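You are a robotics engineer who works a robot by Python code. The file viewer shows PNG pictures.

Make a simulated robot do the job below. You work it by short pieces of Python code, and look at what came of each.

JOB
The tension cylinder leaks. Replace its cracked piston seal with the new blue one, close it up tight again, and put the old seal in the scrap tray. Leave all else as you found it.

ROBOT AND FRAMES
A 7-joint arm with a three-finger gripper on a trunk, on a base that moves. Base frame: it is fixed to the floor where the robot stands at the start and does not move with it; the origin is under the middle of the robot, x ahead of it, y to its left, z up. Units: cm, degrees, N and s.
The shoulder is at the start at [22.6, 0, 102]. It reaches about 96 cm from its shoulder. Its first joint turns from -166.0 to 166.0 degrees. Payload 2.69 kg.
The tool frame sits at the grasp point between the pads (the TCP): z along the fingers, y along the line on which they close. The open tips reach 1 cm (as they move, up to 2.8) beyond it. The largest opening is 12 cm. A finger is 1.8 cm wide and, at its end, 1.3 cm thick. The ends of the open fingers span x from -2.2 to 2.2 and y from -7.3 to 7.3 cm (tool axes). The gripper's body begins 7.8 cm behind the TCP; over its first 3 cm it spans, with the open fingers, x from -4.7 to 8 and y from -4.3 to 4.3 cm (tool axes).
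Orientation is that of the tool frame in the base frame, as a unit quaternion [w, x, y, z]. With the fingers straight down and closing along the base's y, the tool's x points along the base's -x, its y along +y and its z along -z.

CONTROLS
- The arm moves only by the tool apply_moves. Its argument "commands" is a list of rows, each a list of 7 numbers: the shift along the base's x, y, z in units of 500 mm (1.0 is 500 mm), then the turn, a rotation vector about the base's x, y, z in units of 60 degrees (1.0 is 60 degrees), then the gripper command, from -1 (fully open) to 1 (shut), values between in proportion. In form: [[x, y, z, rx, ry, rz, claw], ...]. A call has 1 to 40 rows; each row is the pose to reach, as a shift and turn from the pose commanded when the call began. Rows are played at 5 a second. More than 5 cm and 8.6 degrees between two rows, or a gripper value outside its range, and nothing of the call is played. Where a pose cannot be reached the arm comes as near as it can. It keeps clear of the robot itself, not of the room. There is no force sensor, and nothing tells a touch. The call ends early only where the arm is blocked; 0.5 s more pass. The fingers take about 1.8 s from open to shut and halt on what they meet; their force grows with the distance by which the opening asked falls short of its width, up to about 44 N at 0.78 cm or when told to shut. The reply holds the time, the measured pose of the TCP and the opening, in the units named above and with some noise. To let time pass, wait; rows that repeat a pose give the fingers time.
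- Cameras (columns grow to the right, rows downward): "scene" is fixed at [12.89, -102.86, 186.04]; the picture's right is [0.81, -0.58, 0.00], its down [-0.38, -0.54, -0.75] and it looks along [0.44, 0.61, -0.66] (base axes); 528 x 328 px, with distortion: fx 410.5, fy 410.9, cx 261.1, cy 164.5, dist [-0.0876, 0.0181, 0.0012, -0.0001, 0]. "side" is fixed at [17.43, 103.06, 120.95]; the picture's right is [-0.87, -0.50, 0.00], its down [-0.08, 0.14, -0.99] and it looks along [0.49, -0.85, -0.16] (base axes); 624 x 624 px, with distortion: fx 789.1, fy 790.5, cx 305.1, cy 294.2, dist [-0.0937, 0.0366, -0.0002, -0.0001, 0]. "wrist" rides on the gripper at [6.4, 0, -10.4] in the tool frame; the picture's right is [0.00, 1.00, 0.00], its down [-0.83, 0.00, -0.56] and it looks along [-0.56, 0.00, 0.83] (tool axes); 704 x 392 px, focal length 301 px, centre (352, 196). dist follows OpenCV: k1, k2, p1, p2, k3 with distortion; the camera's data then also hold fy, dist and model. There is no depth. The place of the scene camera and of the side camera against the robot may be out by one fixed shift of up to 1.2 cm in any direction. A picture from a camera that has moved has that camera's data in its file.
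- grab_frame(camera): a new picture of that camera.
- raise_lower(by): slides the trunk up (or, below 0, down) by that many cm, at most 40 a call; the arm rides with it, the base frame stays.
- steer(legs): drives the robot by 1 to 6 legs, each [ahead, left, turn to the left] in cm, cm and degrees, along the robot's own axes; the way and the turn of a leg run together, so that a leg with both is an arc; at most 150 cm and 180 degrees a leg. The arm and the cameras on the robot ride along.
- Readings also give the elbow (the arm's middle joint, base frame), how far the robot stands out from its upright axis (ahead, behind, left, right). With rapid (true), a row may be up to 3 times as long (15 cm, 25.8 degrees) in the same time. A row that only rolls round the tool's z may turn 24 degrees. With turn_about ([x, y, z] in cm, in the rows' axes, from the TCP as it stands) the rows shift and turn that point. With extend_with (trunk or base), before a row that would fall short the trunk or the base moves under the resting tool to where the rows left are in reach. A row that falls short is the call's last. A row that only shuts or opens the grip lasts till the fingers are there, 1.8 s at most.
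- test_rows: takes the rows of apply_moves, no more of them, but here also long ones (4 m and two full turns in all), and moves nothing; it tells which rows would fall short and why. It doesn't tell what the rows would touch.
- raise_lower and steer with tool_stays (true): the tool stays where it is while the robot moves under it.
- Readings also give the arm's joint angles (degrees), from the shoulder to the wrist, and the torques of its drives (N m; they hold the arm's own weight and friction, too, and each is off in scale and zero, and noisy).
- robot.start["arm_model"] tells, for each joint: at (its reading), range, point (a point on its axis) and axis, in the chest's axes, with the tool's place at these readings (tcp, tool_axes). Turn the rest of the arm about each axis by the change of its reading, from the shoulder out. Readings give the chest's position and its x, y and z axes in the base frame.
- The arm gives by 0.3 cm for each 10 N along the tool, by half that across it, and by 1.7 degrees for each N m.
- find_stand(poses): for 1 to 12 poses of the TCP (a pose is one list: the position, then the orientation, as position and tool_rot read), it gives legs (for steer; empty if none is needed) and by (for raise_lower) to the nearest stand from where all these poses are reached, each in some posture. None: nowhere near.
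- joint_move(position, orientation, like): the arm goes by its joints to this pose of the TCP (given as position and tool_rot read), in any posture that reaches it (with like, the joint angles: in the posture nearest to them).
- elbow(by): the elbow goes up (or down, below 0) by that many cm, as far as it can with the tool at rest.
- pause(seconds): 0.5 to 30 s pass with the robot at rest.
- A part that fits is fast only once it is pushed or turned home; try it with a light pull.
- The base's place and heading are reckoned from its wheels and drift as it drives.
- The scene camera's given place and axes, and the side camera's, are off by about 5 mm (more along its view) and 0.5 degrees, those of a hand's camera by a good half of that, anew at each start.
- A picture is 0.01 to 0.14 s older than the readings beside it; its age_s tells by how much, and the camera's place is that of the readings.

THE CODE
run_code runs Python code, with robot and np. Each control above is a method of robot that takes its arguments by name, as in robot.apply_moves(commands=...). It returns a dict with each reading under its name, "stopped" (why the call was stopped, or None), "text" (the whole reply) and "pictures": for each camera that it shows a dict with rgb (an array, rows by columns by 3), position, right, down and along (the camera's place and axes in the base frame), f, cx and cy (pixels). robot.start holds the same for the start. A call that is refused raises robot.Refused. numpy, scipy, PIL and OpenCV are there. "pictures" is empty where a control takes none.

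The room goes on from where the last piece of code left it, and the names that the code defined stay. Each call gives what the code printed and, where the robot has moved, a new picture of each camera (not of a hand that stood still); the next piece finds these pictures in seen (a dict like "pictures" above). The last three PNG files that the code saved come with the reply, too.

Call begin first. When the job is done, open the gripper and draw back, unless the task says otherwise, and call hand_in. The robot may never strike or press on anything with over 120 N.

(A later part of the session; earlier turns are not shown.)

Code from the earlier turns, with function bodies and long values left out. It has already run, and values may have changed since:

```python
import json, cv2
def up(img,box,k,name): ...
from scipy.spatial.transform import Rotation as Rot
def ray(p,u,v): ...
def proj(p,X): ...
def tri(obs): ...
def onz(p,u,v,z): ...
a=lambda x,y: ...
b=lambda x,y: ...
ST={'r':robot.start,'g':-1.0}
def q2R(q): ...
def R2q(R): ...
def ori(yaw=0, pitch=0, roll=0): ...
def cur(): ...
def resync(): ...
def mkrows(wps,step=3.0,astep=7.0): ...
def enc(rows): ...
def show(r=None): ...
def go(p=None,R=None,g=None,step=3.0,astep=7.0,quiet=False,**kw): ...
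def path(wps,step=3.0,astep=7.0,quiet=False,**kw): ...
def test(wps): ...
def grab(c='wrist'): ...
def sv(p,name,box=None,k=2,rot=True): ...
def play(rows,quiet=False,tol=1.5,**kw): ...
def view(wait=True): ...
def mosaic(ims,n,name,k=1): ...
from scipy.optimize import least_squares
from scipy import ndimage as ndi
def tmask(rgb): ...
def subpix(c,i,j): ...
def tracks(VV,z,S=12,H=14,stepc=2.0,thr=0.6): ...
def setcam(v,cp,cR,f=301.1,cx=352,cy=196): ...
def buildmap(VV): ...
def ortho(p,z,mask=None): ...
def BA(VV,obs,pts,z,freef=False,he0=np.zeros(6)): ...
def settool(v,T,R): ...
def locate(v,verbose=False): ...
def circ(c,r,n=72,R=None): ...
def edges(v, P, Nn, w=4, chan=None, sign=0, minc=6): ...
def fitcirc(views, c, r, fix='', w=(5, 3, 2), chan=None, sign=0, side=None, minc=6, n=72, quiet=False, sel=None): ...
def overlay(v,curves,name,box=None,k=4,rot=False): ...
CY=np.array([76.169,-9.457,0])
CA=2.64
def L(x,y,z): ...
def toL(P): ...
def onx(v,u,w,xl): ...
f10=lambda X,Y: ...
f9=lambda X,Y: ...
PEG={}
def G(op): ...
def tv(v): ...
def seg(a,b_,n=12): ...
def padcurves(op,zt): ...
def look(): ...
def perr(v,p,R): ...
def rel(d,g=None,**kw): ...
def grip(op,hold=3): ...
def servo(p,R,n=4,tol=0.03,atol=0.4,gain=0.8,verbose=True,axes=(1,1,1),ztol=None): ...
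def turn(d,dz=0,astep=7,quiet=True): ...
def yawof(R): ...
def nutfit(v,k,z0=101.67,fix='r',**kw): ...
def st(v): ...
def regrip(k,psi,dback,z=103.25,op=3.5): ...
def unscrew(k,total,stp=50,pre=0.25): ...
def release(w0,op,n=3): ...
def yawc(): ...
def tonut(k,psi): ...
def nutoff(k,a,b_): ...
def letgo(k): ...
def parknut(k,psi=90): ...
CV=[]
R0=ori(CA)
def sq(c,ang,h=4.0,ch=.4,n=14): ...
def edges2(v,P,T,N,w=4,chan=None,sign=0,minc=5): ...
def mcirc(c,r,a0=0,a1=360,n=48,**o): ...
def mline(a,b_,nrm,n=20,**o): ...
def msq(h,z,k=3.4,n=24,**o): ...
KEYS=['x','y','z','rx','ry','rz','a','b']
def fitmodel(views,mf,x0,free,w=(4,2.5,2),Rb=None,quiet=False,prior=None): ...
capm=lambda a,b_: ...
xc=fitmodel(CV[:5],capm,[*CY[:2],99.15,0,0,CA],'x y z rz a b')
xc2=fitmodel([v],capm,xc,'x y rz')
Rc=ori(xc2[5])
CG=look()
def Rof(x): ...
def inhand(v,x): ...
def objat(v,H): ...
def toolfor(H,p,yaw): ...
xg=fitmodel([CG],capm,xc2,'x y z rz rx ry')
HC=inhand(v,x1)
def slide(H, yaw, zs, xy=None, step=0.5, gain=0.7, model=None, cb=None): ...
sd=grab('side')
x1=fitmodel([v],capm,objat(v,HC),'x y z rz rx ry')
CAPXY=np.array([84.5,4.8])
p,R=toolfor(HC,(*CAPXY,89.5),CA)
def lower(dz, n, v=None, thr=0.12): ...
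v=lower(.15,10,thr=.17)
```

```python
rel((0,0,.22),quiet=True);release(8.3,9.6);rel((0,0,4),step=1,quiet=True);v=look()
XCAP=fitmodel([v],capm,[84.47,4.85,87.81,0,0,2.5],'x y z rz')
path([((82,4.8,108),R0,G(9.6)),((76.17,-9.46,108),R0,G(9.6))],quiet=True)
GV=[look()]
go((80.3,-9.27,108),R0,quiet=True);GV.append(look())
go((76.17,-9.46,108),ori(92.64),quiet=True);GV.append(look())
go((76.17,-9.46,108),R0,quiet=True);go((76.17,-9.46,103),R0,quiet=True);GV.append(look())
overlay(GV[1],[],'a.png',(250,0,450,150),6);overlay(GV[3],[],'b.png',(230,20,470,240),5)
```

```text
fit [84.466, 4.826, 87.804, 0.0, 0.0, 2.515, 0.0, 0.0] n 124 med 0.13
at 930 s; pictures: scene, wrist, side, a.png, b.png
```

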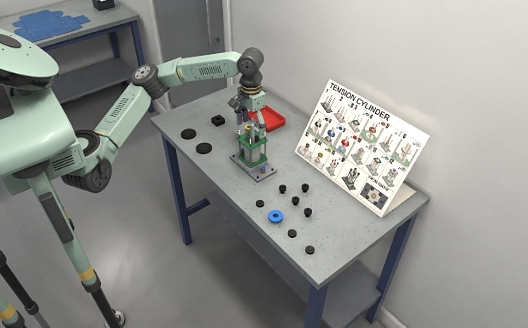

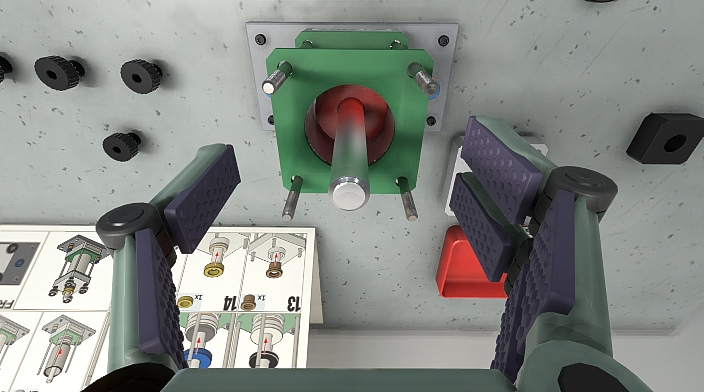

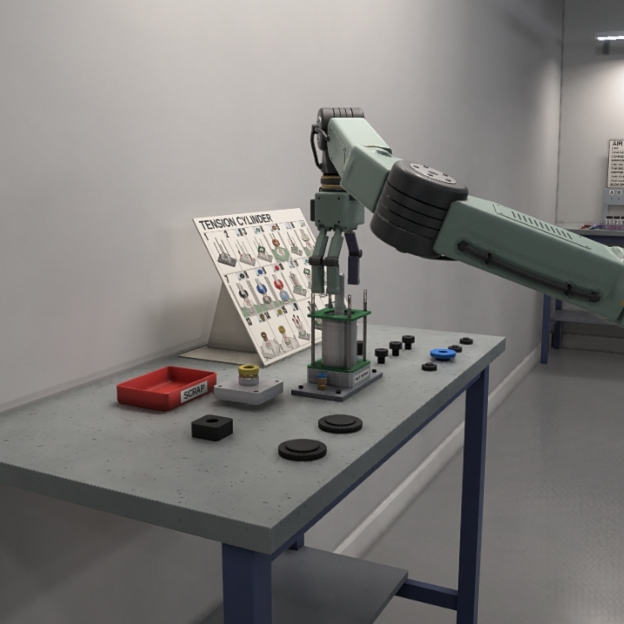

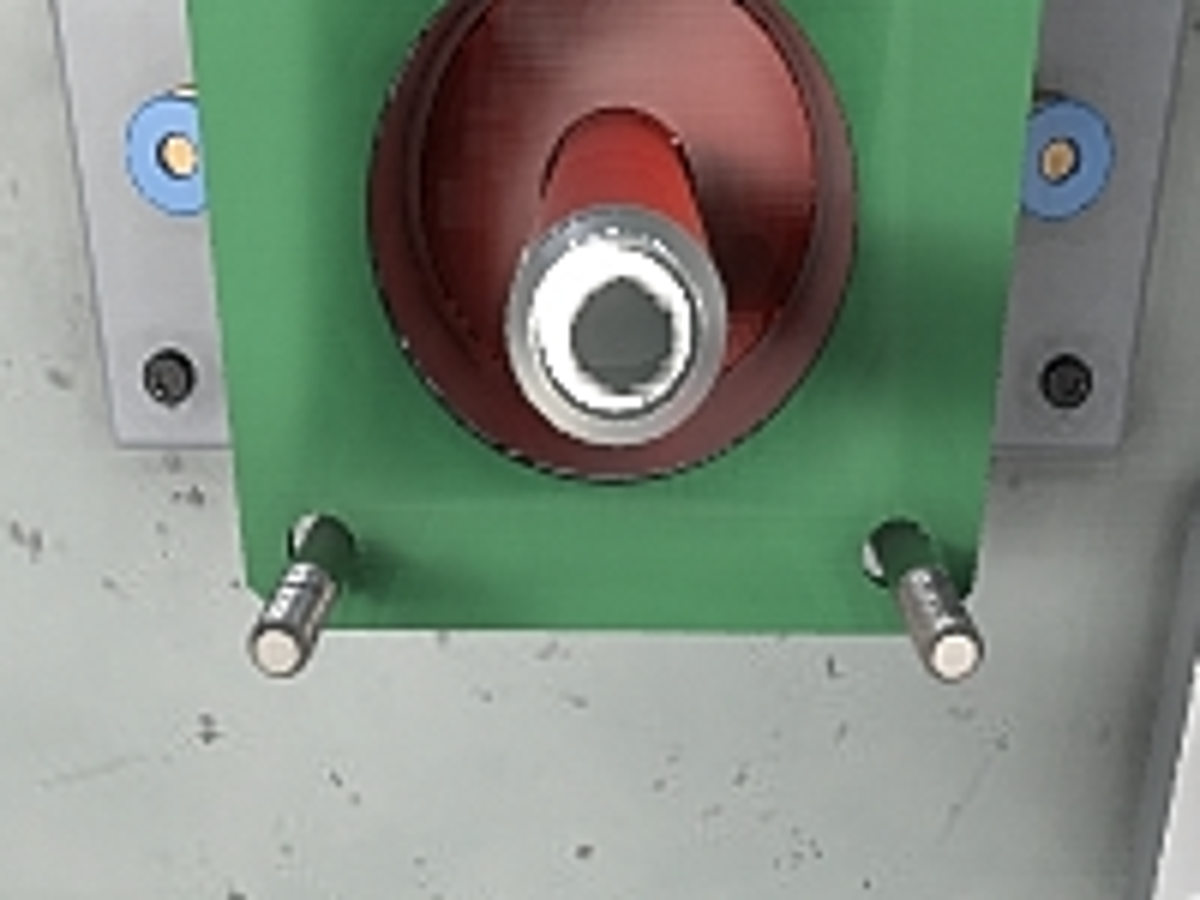

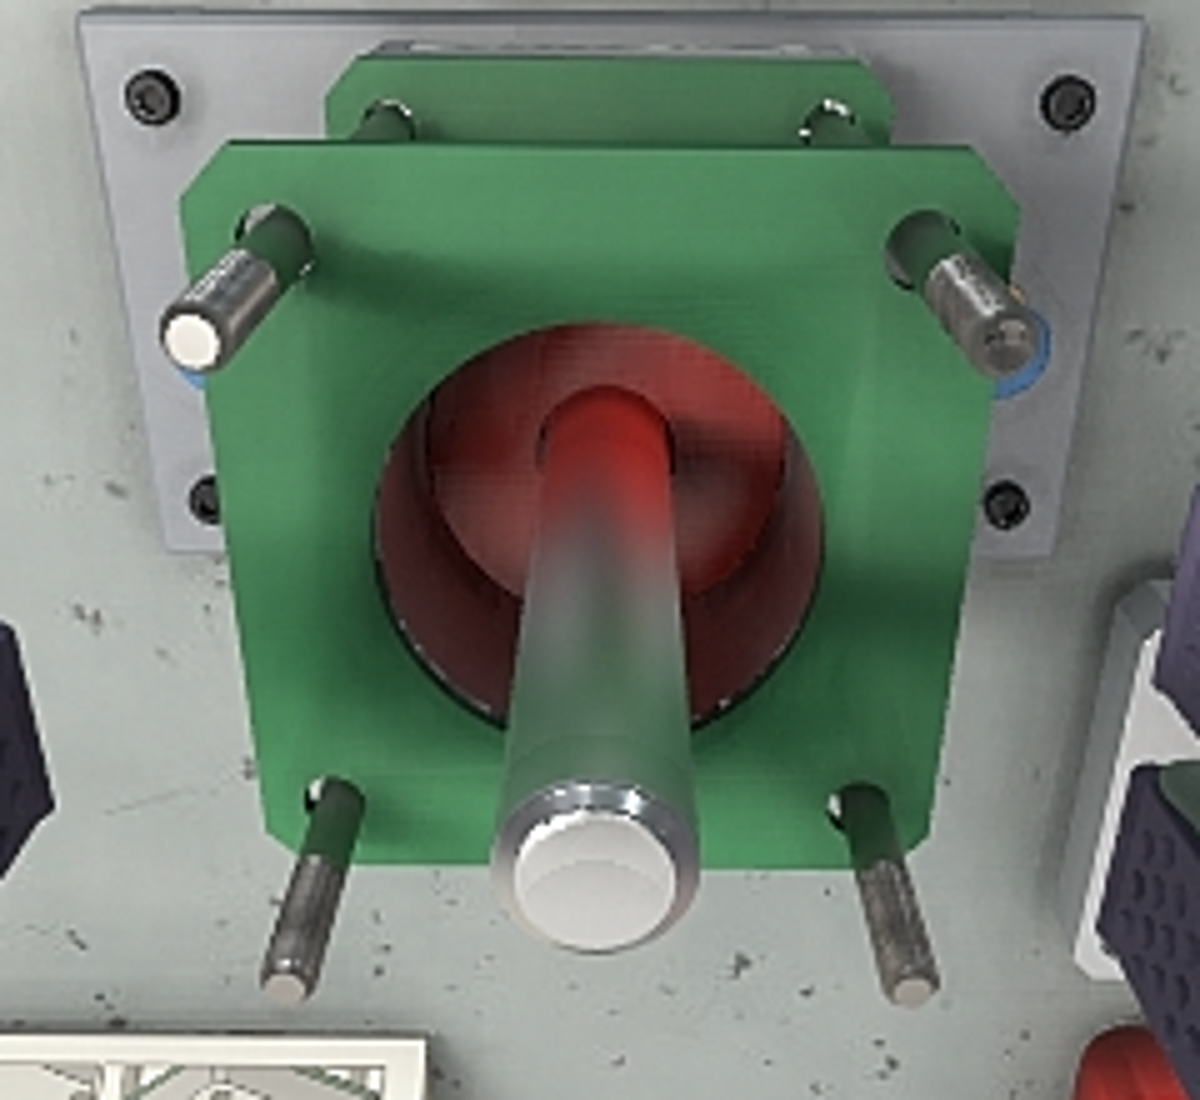

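```python
GRN=[-.5,1,-.5]
gasm=lambda a,b_: msq(4.1+a,0,chan=GRN,sign=-1)+[mcirc((0,0,0),2.5+b_,chan=GRN,sign=1)]
XG=fitmodel(GV,gasm,[*CY[:2],97.35,0,0,CA],'x y z rz a b')
RED=fitcirc(GV,(*CY[:2],93.3),.87,w=(4,2,2),side='near',sign=1)
overlay(GV[3],fitmodel.curves+[circ(RED[:3],RED[3],24),circ(RED[:3],2.4,48)],'a.png',(230,20,470,240),4)
Rg=ori(XG[5])
go((*XG[:2],100),Rg,step=1,quiet=True);go((*XG[:2],98.9),Rg,step=.5,quiet=True);v=servo((*XG[:2],98.9),Rg,tol=.04,ztol=.06,atol=.25)
print(grip(7.85,5));GG=look();st(GG)
xg=fitmodel([GG],gasm,XG,'x y z rz rx ry');HG=inhand(GG,xg);print(HG[0])
rel((0,0,.8),step=.3,quiet=True);v=look();st(v)
x1=fitmodel([v],gasm,objat(v,HG)+[0,0,0,0,0,0,*XG[6:]],'x y z rz rx ry');print(inhand(v,x1)[0])
sd=grab('side');sv(sd,'b.png',(290,265,390,345),10,False)
```

```text
fit [76.159, -9.513, 97.347, 0.0, 0.0, 2.455, 0.005, -0.02] n 454 med 0.14
[76.168, -9.458, 93.882, 0.909] n 124 med 0.11
  servo 4 [0.022, -0.027, -0.002] [0.39, 0.02, -0.15] 200
8.2
tp [76.14 -9.49 98.92] cmd [76.26 -9.5  98.74] ypr [ 2.61  0.01 -0.38] cyaw 2.4 T [ 0.05 13.75 -7.55 -2.88  0.02  0.06  0.08] op 8.2
fit [76.148, -9.518, 97.367, 0.015, -0.403, 2.524, 0.005, -0.02] n 117 med 0.23
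[-0.01 -0.02  1.55]
tp [76.23 -9.51 99.63] cmd [76.26 -9.5  99.54] ypr [ 2.77  0.09 -0.3 ] cyaw 2.4 T [ 0.79 14.93 -8.37 -2.09 -0.12 -0.56  0.12] op 8.2
fit [76.245, -9.533, 98.072, 0.053, -0.316, 2.604, 0.005, -0.02] n 118 med 0.24
[-0.01 -0.02  1.56]
at 940 s; pictures: scene, wrist, side, a.png, b.png
```

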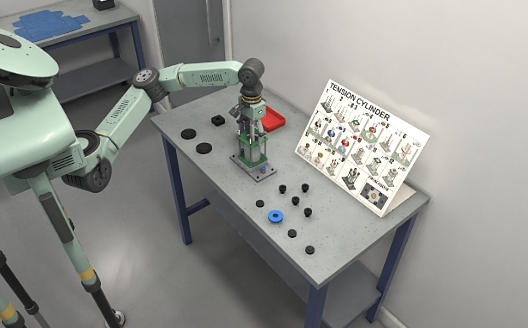

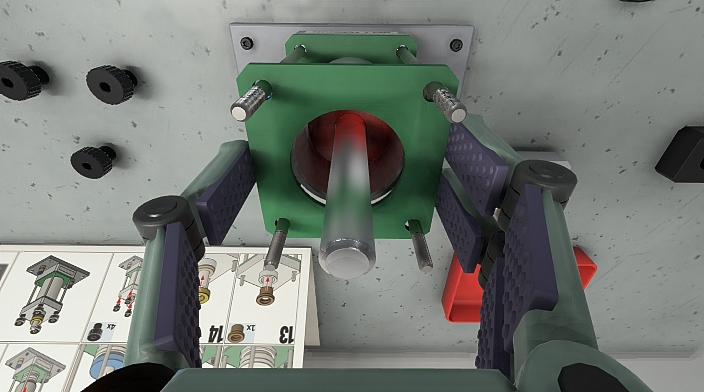

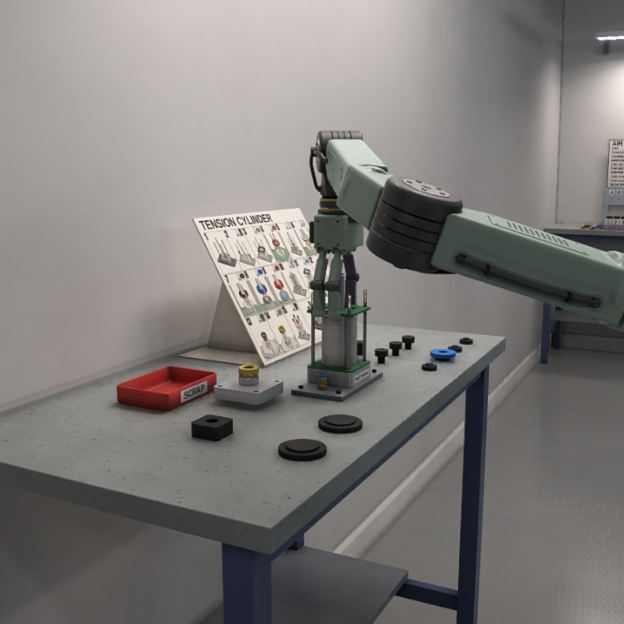

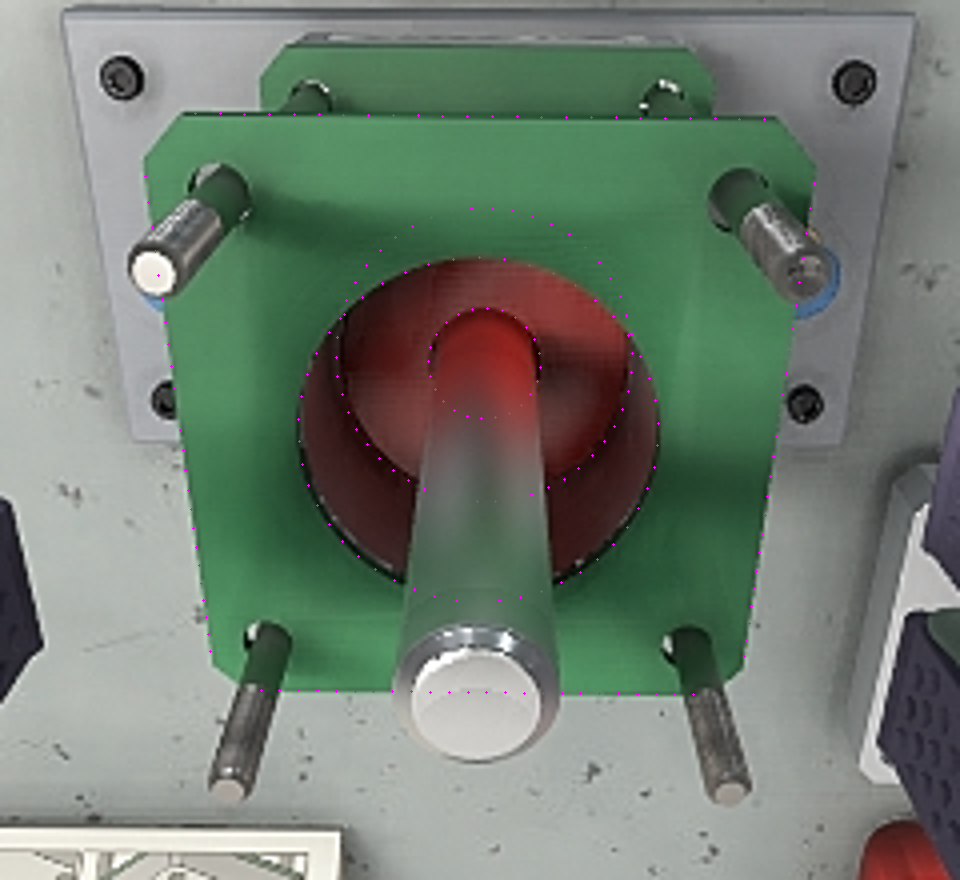

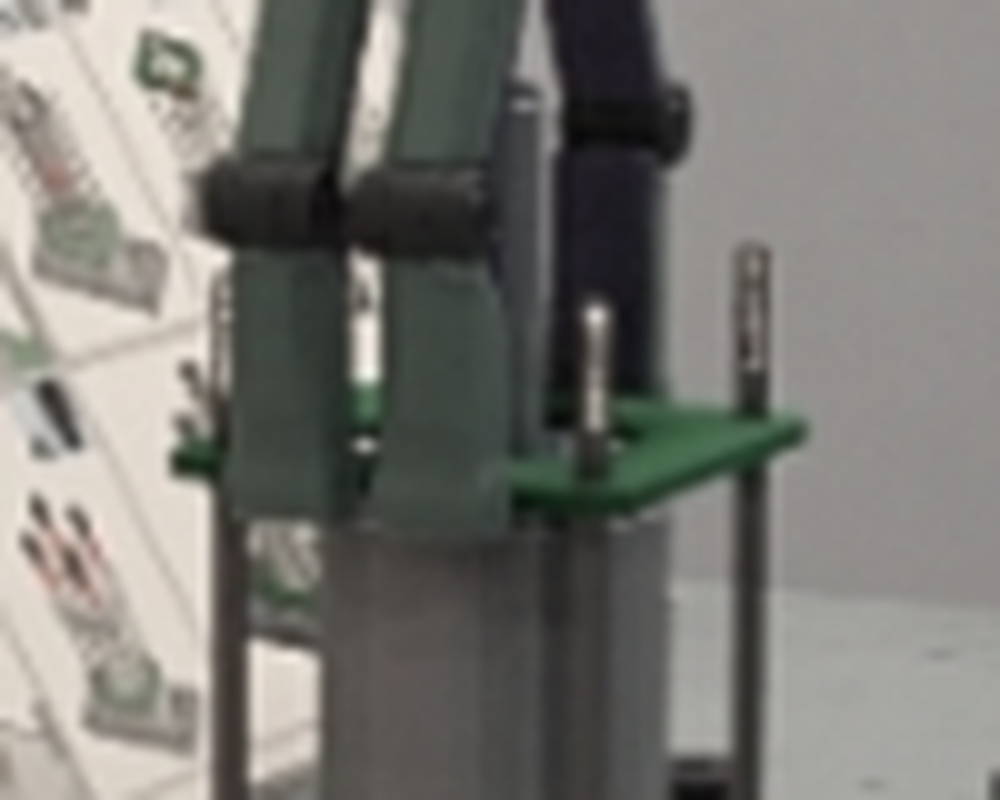

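```python
HG=inhand(v,x1)
v=slide(HG,CA,[99,100.2,101.8,105.8],step=.7)
x1=fitmodel([v],gasm,objat(v,HG)+[0,0,0,0,0,0,*XG[6:]],'x y z rz rx ry');HG=inhand(v,x1);print(HG[0])
D2=PEG['d2'][:2]
p,R=toolfor(HG,(*D2,87.6),CA)
path([((72,5,ST['p'][2]+.5),R,ST['g']),((*D2,100),R,ST['g']),(p,R,ST['g'])],step=2.5)
v=servo(p,R,tol=.05,atol=.25,ztol=.15)
overlay(v,[circ((*D2,86.2),2.25,48),circ((*D2,85.9),3.1,48)],'a.png',(220,40,480,260),4)
```

```text
z 99.00 obj [-0.055, -0.066, -0.057] [0.14, -0.2, -0.38] lag [-0.1, -0.05, 0.03] T [ 2.17 14.98 -8.79 -2.53 -0.39 -0.39  0.15] 8.2
z 100.20 obj [-0.035, -0.071, 0.027] [0.13, -0.21, -0.4] lag [-0.12, -0.1, 0.06] T [ 0.01 13.78 -7.6  -3.22  0.02  0.12  0.11] 8.2
z 101.80 obj [0.031, 0.011, 0.096] [0.11, -0.22, 0.12] lag [-0.08, -0.07, 0.15] T [ 0.04 14.1  -7.49 -2.9   0.    0.1   0.06] 8.2
z 105.80 obj [0.018, 0.032, -0.001] [0.11, -0.22, 0.11] lag [-0.07, -0.04, 0.15] T [ 0.25 13.88 -6.81 -2.39  0.05  0.1  -0.02] 8.2
fit [76.178, -9.429, 105.814, 0.347, -0.255, 2.955, 0.005, -0.02] n 144 med 0.22
[-0.   -0.02  1.54]
t 950.7 p [65.7  20.54 89.25] err [-0.07 -0.07  0.11] ypr [ 2.4   0.59 -0.9 ] open 8.2 J [-79.5, 97.4, 82.3, 106.2, 79.6, 95.3, 149.8] T [0.74, 12.35, -8.37, -2.5, -0.02, 0.11, 0.09] elb [32.46, 34.51, 108.89] stop None
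  servo 4 [-0.111, -0.006, -0.036] [-0.0, -0.49, 0.18] 84
at 955 s; pictures: scene, wrist, side, a.png
```

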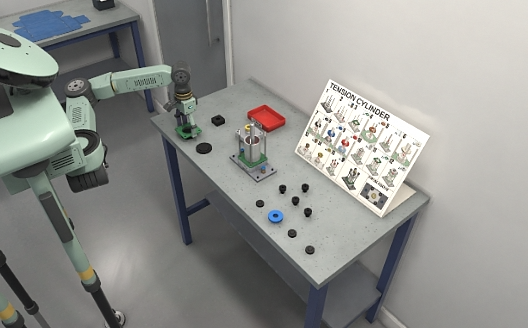

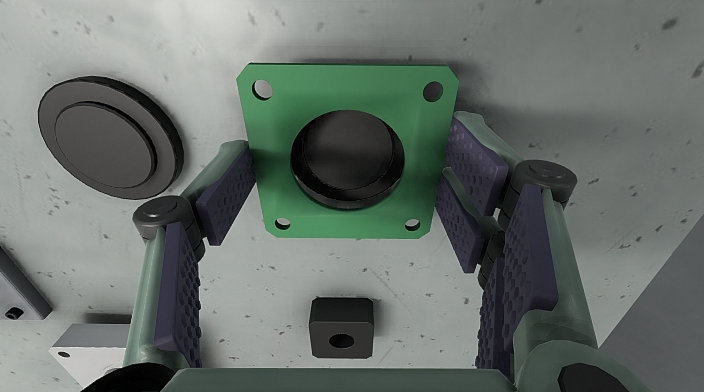

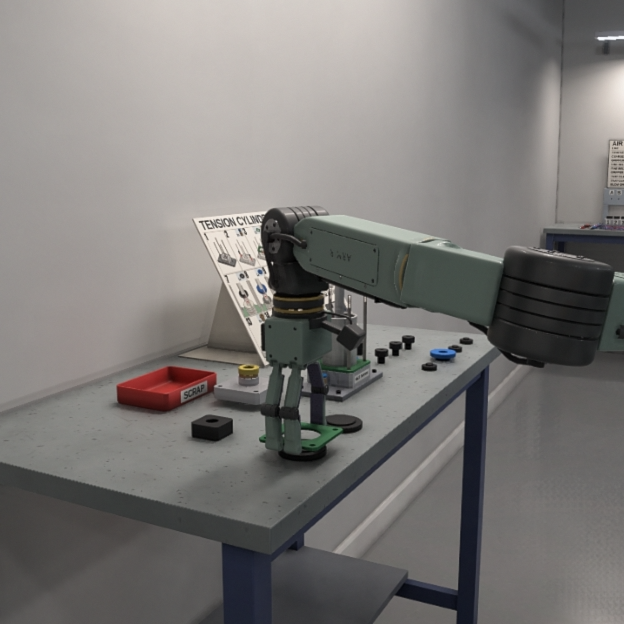

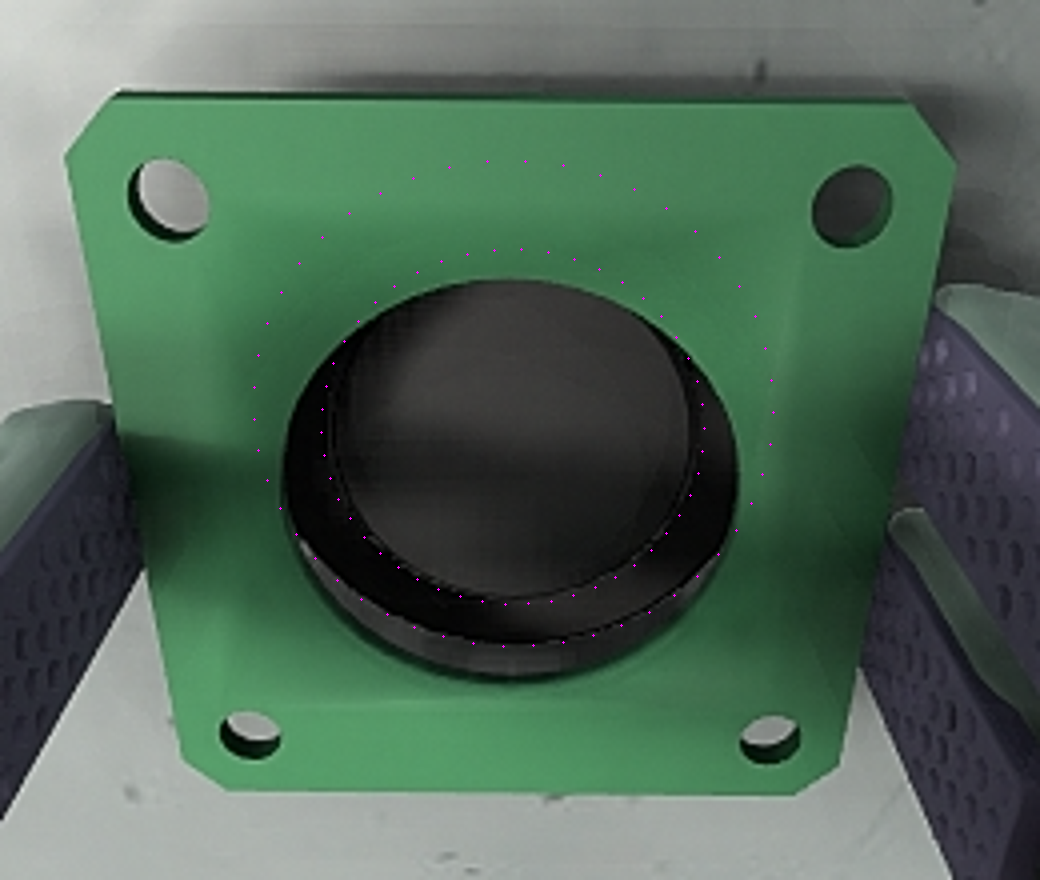

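```python
o=objat(v,HG);rel((*(D2-o[:2])*.5,86.6-o[2]),step=.4,quiet=True)
v=lower(.12,6,thr=.12);print(objat(v,HG))
x1=fitmodel([v],gasm,objat(v,HG)+[0,0,0,0,0,0,*XG[6:]],'x y z rz rx ry');print(inhand(v,x1)[0])
if x1[2]<86.42:
    rel((0,0,.1),quiet=True);release(8.3,9.4);rel((0,0,4),step=1,quiet=True);v=look()
    XGAS=fitmodel([v],gasm,x1,'x y z rz')
```

```text
z 87.982 lag -0.036 [-0.03 12.79 -8.17 -2.04 -0.03  0.11  0.04] 65
  z 87.886 lag -0.012 [ 0.33 12.2  -7.79 -1.49  0.05  0.13  0.13] 66
  z 87.875 lag 0.097 [ 0.51 12.15 -7.33 -1.56  0.01  0.16  0.  ] 65
  z 87.869 lag 0.210 [-0.09 11.48 -6.6  -1.68 -0.03  0.14  0.06] 66
[65.88 20.49 86.33  0.09  0.21  2.47  0.    0.  ]
fit [65.893, 20.492, 86.329, -0.027, 0.365, 2.365, 0.005, -0.02] n 143 med 0.13
[-0.02 -0.02  1.54]
fit [65.841, 20.555, 86.295, -0.027, 0.365, 2.26, 0.005, -0.02] n 144 med 0.12
at 963 s; pictures: scene, wrist, side
```

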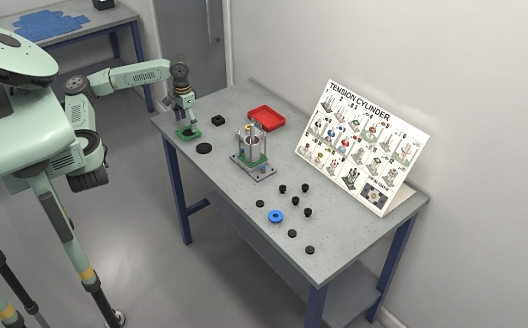

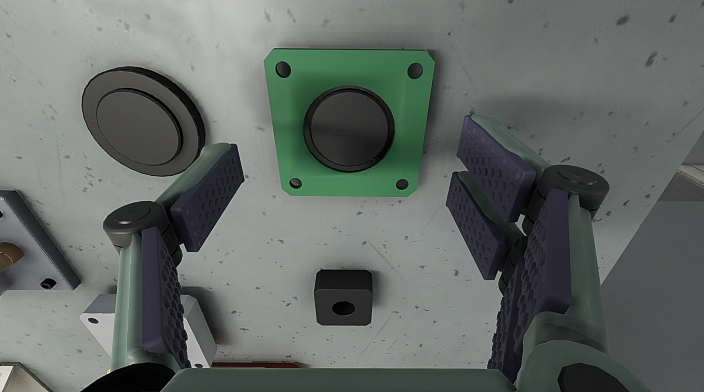

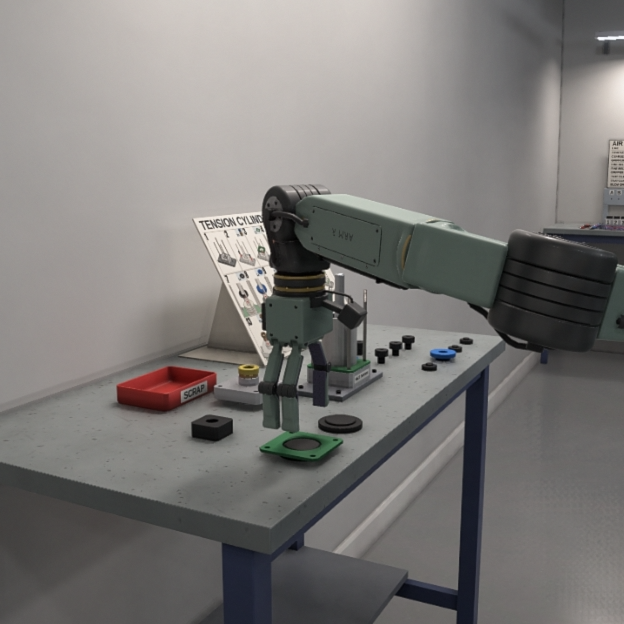

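```python
path([((66,18,102),R0,G(9.4)),((72,5,108),R0,G(7.2)),((76.17,-9.46,108),R0,G(7.2))],quiet=True)
TV=[look()];go(R=ori(92.64),quiet=True);TV.append(look());go(R=R0,quiet=True)
go((76.17,-9.46,104.5),R0,quiet=True);TV.append(look())
tubem=lambda a,b_:[mcirc((0,0,0),2.9+a,n=72,side='far'),mcirc((0,0,0),2.5+b_,n=72,side='near',sign=1)]
XT=fitmodel(TV,tubem,[*CY[:2],96.95,0,0,0],'x y z a b',w=(3,2,2))
overlay(TV[2],fitmodel.curves,'a.png',(250,20,450,220),6)
test([((76.17,-9.46,97),R0,-1),((76.17,-9.46,105),R0,-1),((76.17,-9.46,113.3),R0,-1),((70,5,113.3),R0,-1)])
```

```text
fit [76.162, -9.493, 96.971, 0.0, 0.0, 0.0, -0.028, 0.109] n 211 med 0.13
every row is in reach
at 975 s; pictures: scene, wrist, side, a.png
```

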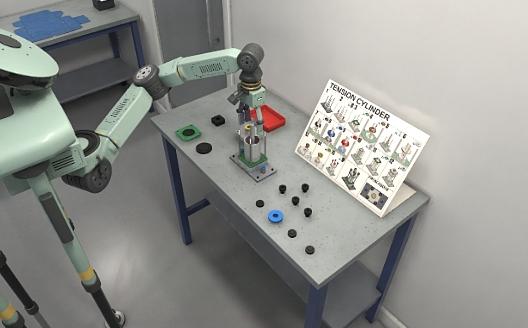

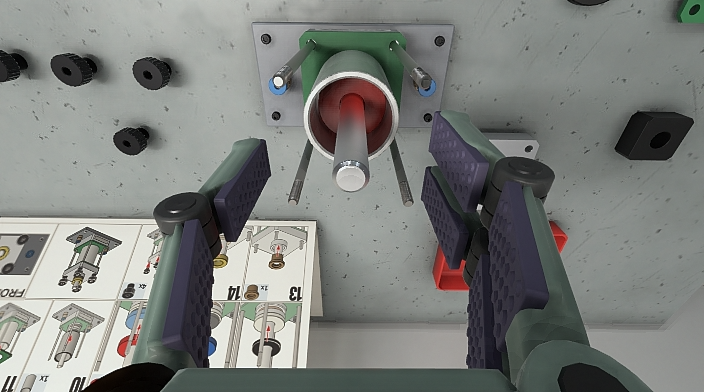

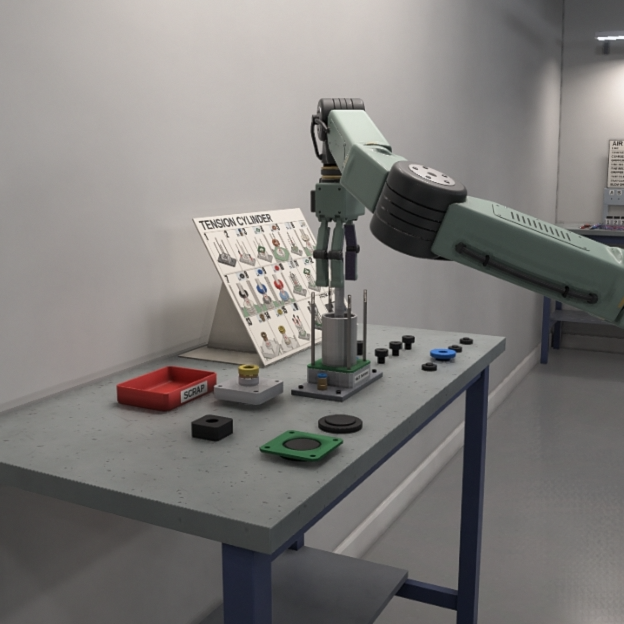

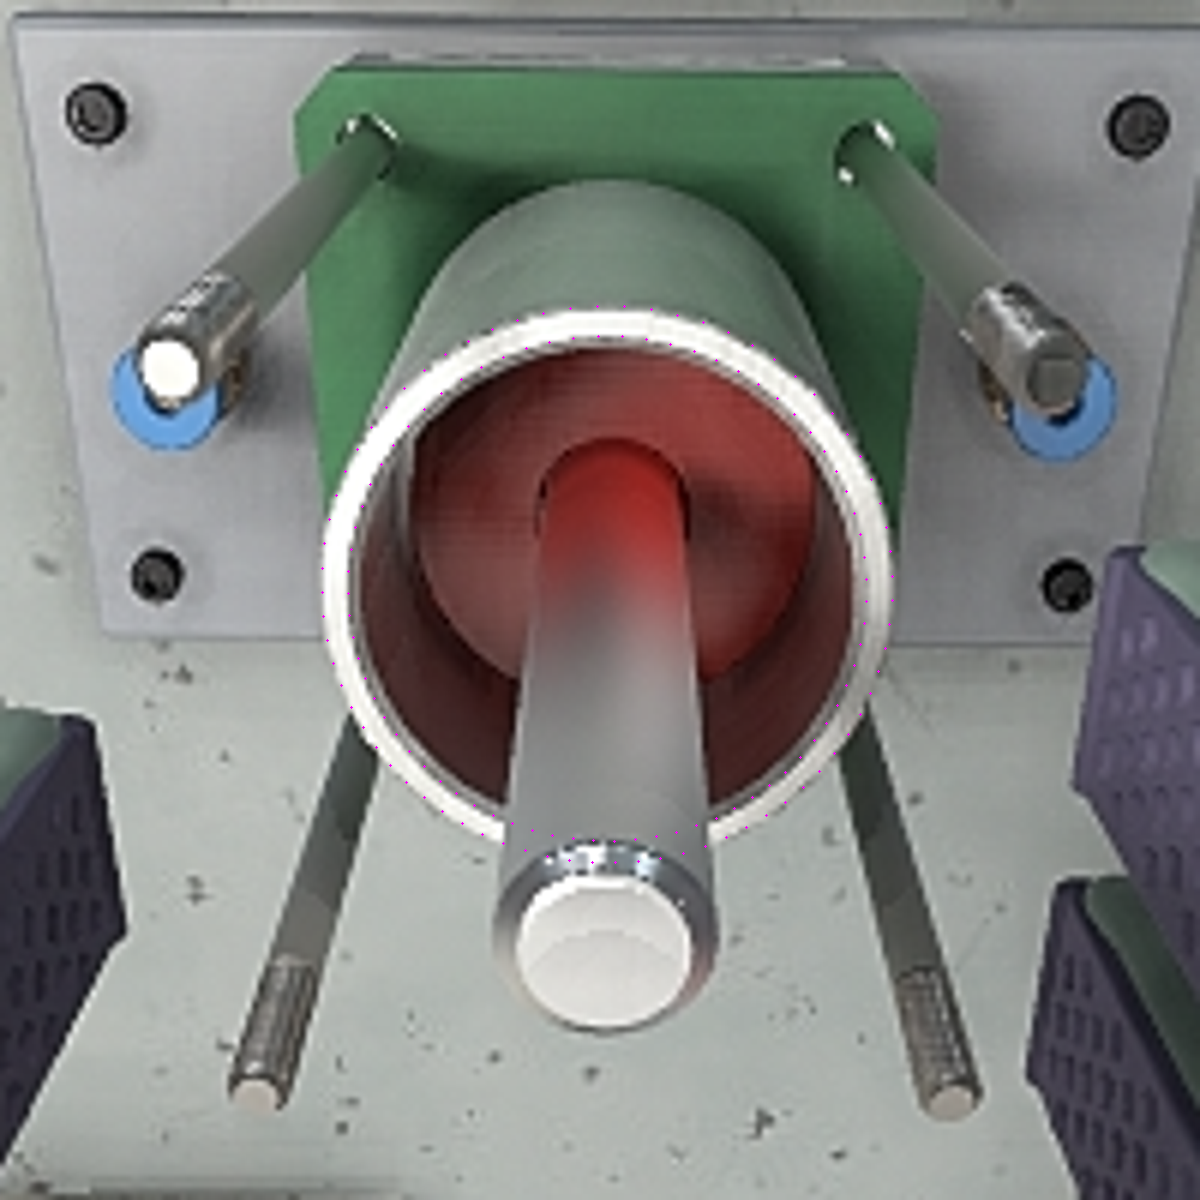

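```python
v=servo((*XT[:2],104),R0,tol=.05,atol=.25)
rel((0,0,-3.5),step=1,quiet=True);v=servo((*XT[:2],100.5),R0,tol=.06,atol=.3)
rel((0,0,-3.2),step=.8,quiet=True);v=servo((*XT[:2],97.3),R0,tol=.04,atol=.25)
print(grip(5.0,5));TG=look();st(TG)
xg=fitmodel([TG],tubem,XT,'x y z',w=(3,2,2));HT=inhand(TG,xg);print(HT[0])
rel((0,0,.8),step=.3,quiet=True);v=look();st(v)
x1=fitmodel([v],tubem,objat(v,HT)+[0,0,0,0,0,0,*XT[6:]],'x y z',w=(3,2,2));print(inhand(v,x1)[0])
overlay(v,fitmodel.curves,'a.png',(230,20,470,340),4)
sd=grab('side');sv(sd,'b.png',(280,230,400,400),6,False)
```

```text
servo 2 [-0.034, 0.027, -0.047] [-0.05, 0.1, 0.24] 361
  servo 0 [-0.02, 0.043, 0.057] [-0.05, 0.1, 0.24] 291
  servo 1 [-0.035, 0.015, -0.033] [-0.05, 0.1, 0.24] 201
5.71
tp [76.19 -9.52 97.34] cmd [76.3  -9.4  97.23] ypr [ 2.37 -0.11  0.03] cyaw 2.5 T [ 0.04 14.04 -7.64 -2.95 -0.02  0.16  0.02] op 5.71
fit [76.149, -9.497, 97.015, 0.0, 0.0, 0.0, -0.028, 0.109] n 65 med 0.16
[0.04 0.02 0.32]
tp [76.22 -9.5  98.16] cmd [76.3  -9.4  98.03] ypr [ 2.38 -0.11  0.02] cyaw 2.5 T [ 0.14 14.25 -8.12 -3.38 -0.04  0.1   0.07] op 5.71
fit [76.182, -9.483, 97.833, -0.004, 0.001, 0.009, -0.028, 0.109] n 62 med 0.18
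[0.04 0.02 0.33]
at 986 s; pictures: scene, wrist, side, a.png, b.png
```

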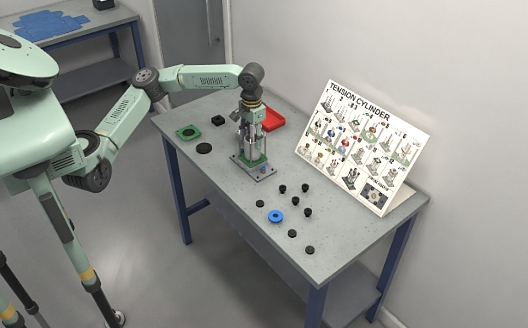

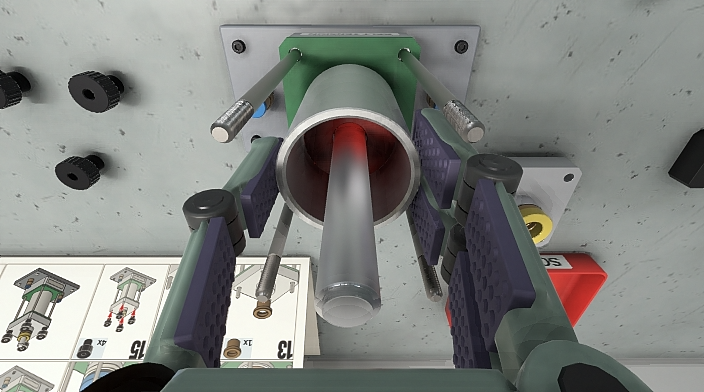

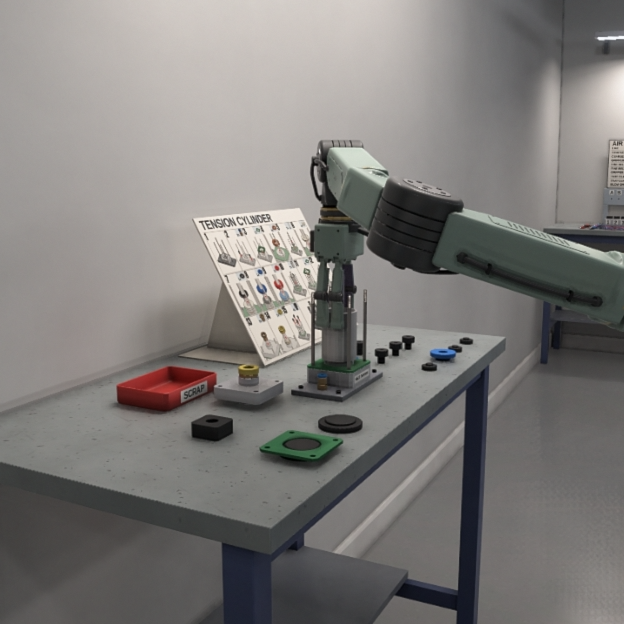

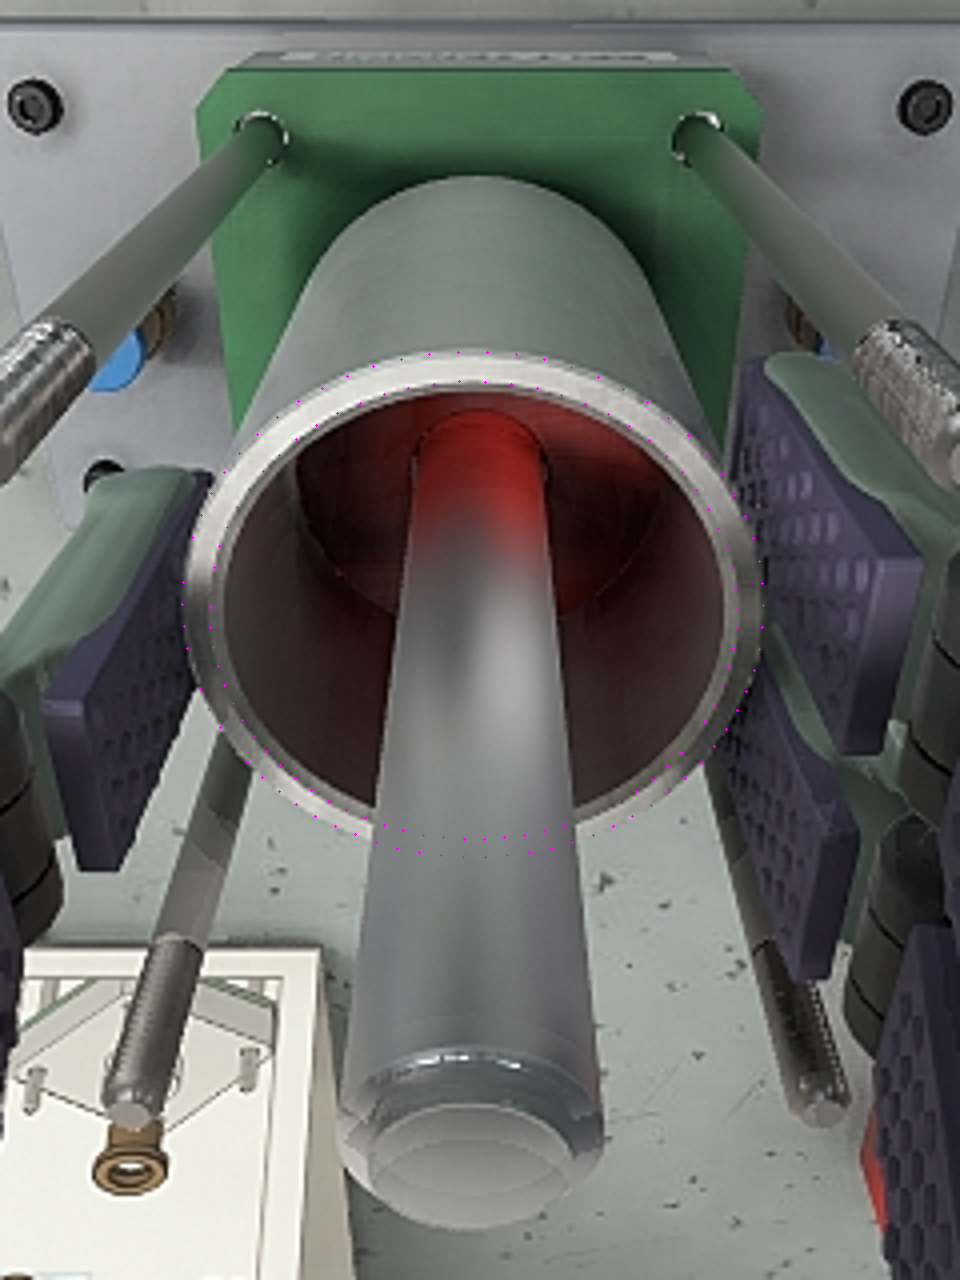

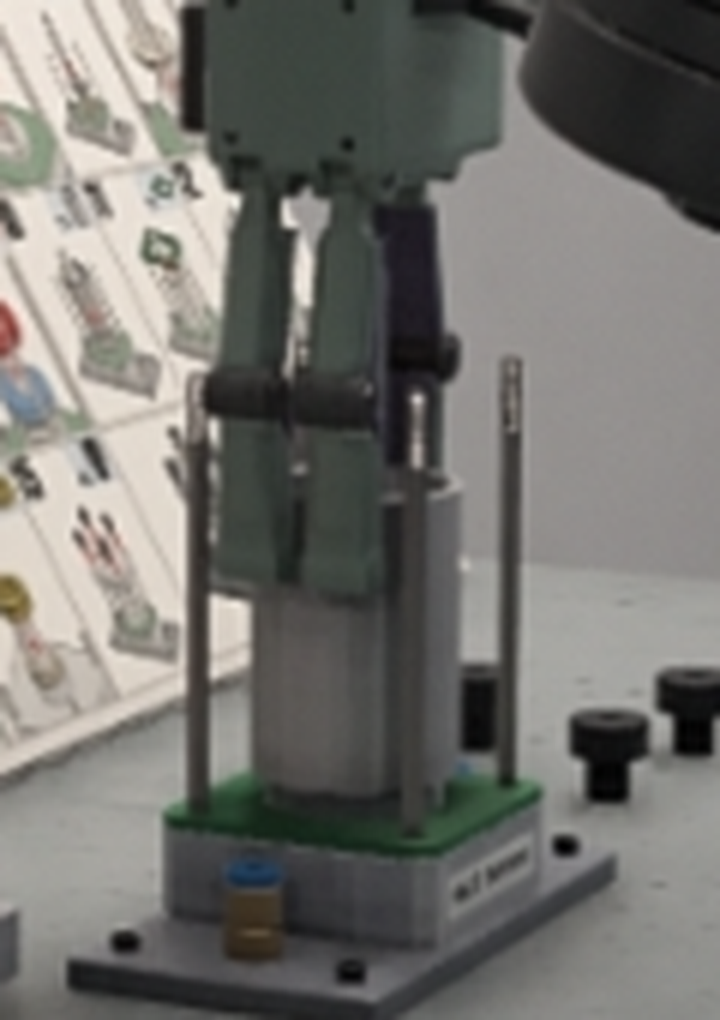

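```python
HT=inhand(v,x1);HTB=(HT[0]+HT[1].apply([0,0,-8.0]),HT[1])
v=slide(HTB,0,[90.7,91.9,93.1,94.6],step=.5)
sd=grab('side');sv(sd,'b.png',(290,270,390,400),8,False)
```

```text
z 90.70 obj [0.068, 0.043, 0.007] [0.0, 0.01, 0.01] lag [-0.01, -0.05, 0.13] T [ 0.22 14.17 -8.04 -2.99  0.04  0.05  0.03] 5.71
z 91.90 obj [0.046, -0.016, 0.005] [0.0, -0.0, 0.0] lag [0.01, -0.08, 0.14] T [ 0.42 14.63 -7.73 -3.47 -0.03  0.21  0.02] 5.71
z 93.10 obj [-0.044, 0.073, 0.014] [0.0, 0.01, 0.01] lag [-0.04, -0.0, 0.15] T [ 0.61 13.92 -7.53 -3.47  0.03 -0.02  0.06] 5.71
z 94.60 obj [-0.063, -0.031, 0.015] [0.01, -0.0, 0.01] lag [-0.09, -0.06, 0.17] T [ 0.18 13.73 -7.81 -3.41  0.02  0.06  0.08] 5.71
at 992 s; pictures: scene, wrist, side, b.png
```

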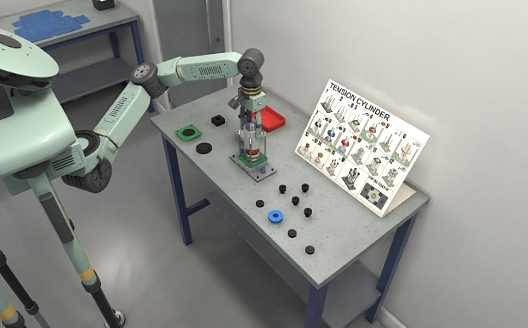

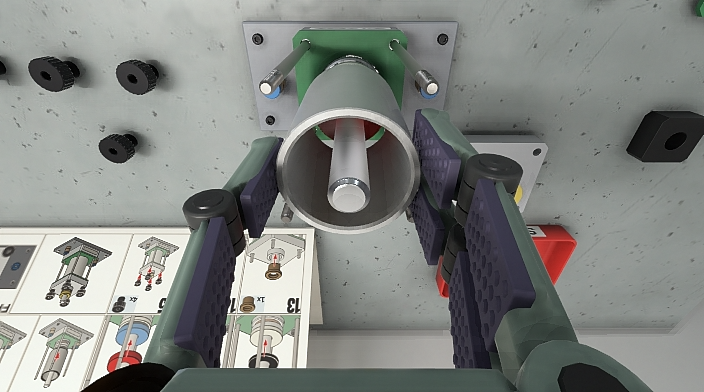

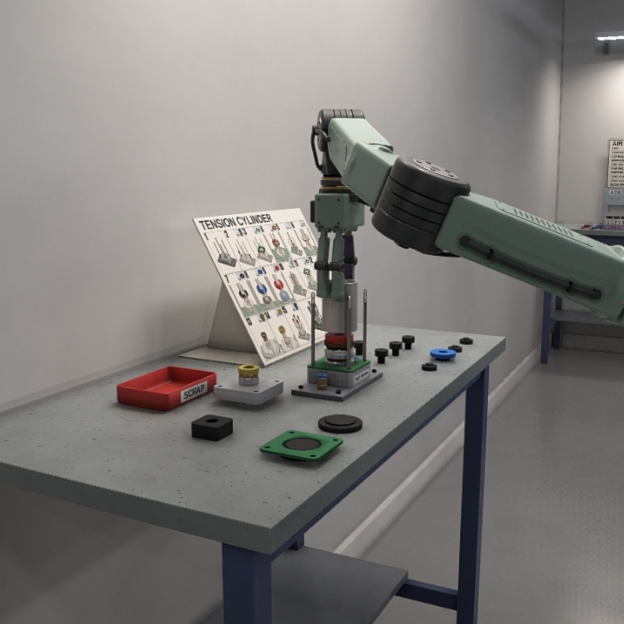

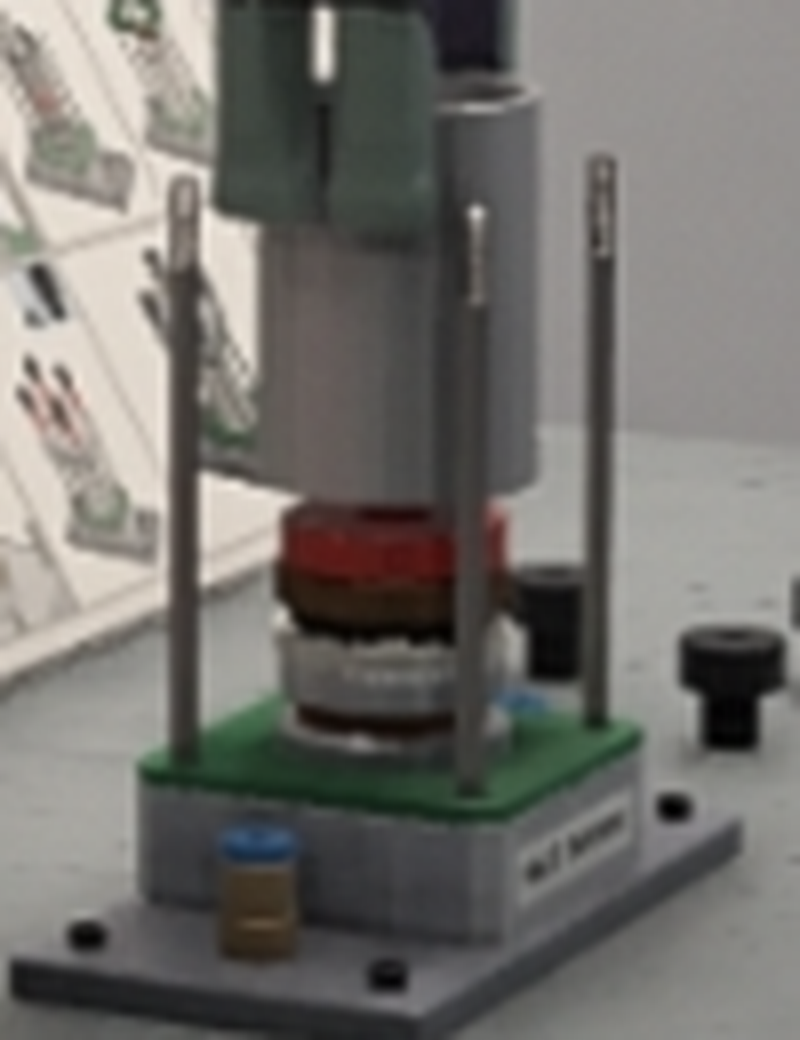

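```python
v=slide(HTB,0,[99,102,104.9],step=1.2);show()
sd=grab('side');sv(sd,'b.png',(290,220,390,350),6,False)
D1=PEG['d1'][:2]
p,R=toolfor(HTB,(*D1,87.2),0)
go((70,3,ST['p'][2]),R,step=2)
path([((*D1,105),R,ST['g']),(p,R,ST['g'])],step=2.5)
v=servo(p,R,tol=.08,atol=.3,ztol=.15)
x1=fitmodel([v],tubem,objat(v,HT)+[0,0,0,0,0,0,*XT[6:]],'x y z',w=(3,2,2));print(inhand(v,x1)[0])
o=objat(v,HTB);rel((*(D1-o[:2])*.5,86.2-o[2]),step=.4,quiet=True)
v=lower(.12,7,thr=.12);print(objat(v,HTB))
```

```text
z 99.00 obj [0.01, 0.052, -0.161] [0.01, 0.01, 0.0] lag [-0.07, 0.01, -0.0] T [ 0.04 14.59 -7.75 -3.45  0.01  0.18  0.08] 5.71
z 102.00 obj [-0.005, -0.015, 0.087] [0.01, 0.01, 0.01] lag [-0.07, -0.03, 0.08] T [ 0.73 14.44 -6.44 -3.12 -0.07  0.14 -0.05] 5.71
z 104.90 obj [0.015, 0.004, -0.047] [0.01, 0.01, 0.0] lag [-0.06, -0.02, 0.04] T [ 0.53 14.21 -6.67 -3.48 -0.04  0.14  0.05] 5.71
t 997.1 p [ 76.25  -9.5  113.24] err [-0.04 -0.04  0.1 ] ypr [ 2.41 -0.    0.11] open 5.71 J [-28.7, 117.7, 74.2, 67.5, 68.5, 113.6, 130.4] T [0.53, 14.21, -6.67, -3.48, -0.04, 0.14, 0.05] elb [51.69, 12.23, 120.85] stop None
t 999.0 p [ 69.98   2.96 113.31] err [-0.02 -0.04  0.17] ypr [ 2.41 -0.    0.11] open 5.71 J [-51.6, 114.7, 64.2, 84.9, 65.0, 115.4, 132.8] T [0.28, 12.84, -6.35, -3.73, -0.03, 0.2, 0.08] elb [45.07, 23.23, 119.83] stop None
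t 1001.2 p [66.28  9.01 95.53] err [-0.07 -0.06  0.  ] ypr [ 2.41  0.23 -0.22] open 5.71 J [-68.3, 101.8, 74.8, 109.5, 73.2, 99.9, 133.5] T [0.35, 12.24, -8.54, -3.2, -0.09, 0.22, 0.09] elb [38.63, 31.39, 111.81] stop None
  servo 1 [0.031, 0.034, -0.0] [0.27, -0.28, 0.05] 144
fit [66.272, 9.062, 95.195, -0.269, 0.281, -0.051, -0.028, 0.109] n 70 med 0.14
[0.04 0.03 0.33]
  z 94.419 lag -0.032 [ 0.17 11.83 -7.77 -3.21  0.    0.13  0.06] 133
  z 94.269 lag -0.062 [ 0.27 11.48 -8.03 -3.16 -0.05  0.16  0.02] 128
  z 94.263 lag 0.051 [ 0.46 11.61 -7.38 -2.95  0.08  0.04  0.08] 128
  z 94.253 lag 0.161 [ 0.59 10.71 -6.14 -2.8  -0.01 -0.08  0.12] 135
[66.25  9.08 85.93 -0.11  0.12 -0.03  0.    0.  ]
at 1008 s; pictures: scene, wrist, side, b.png
```

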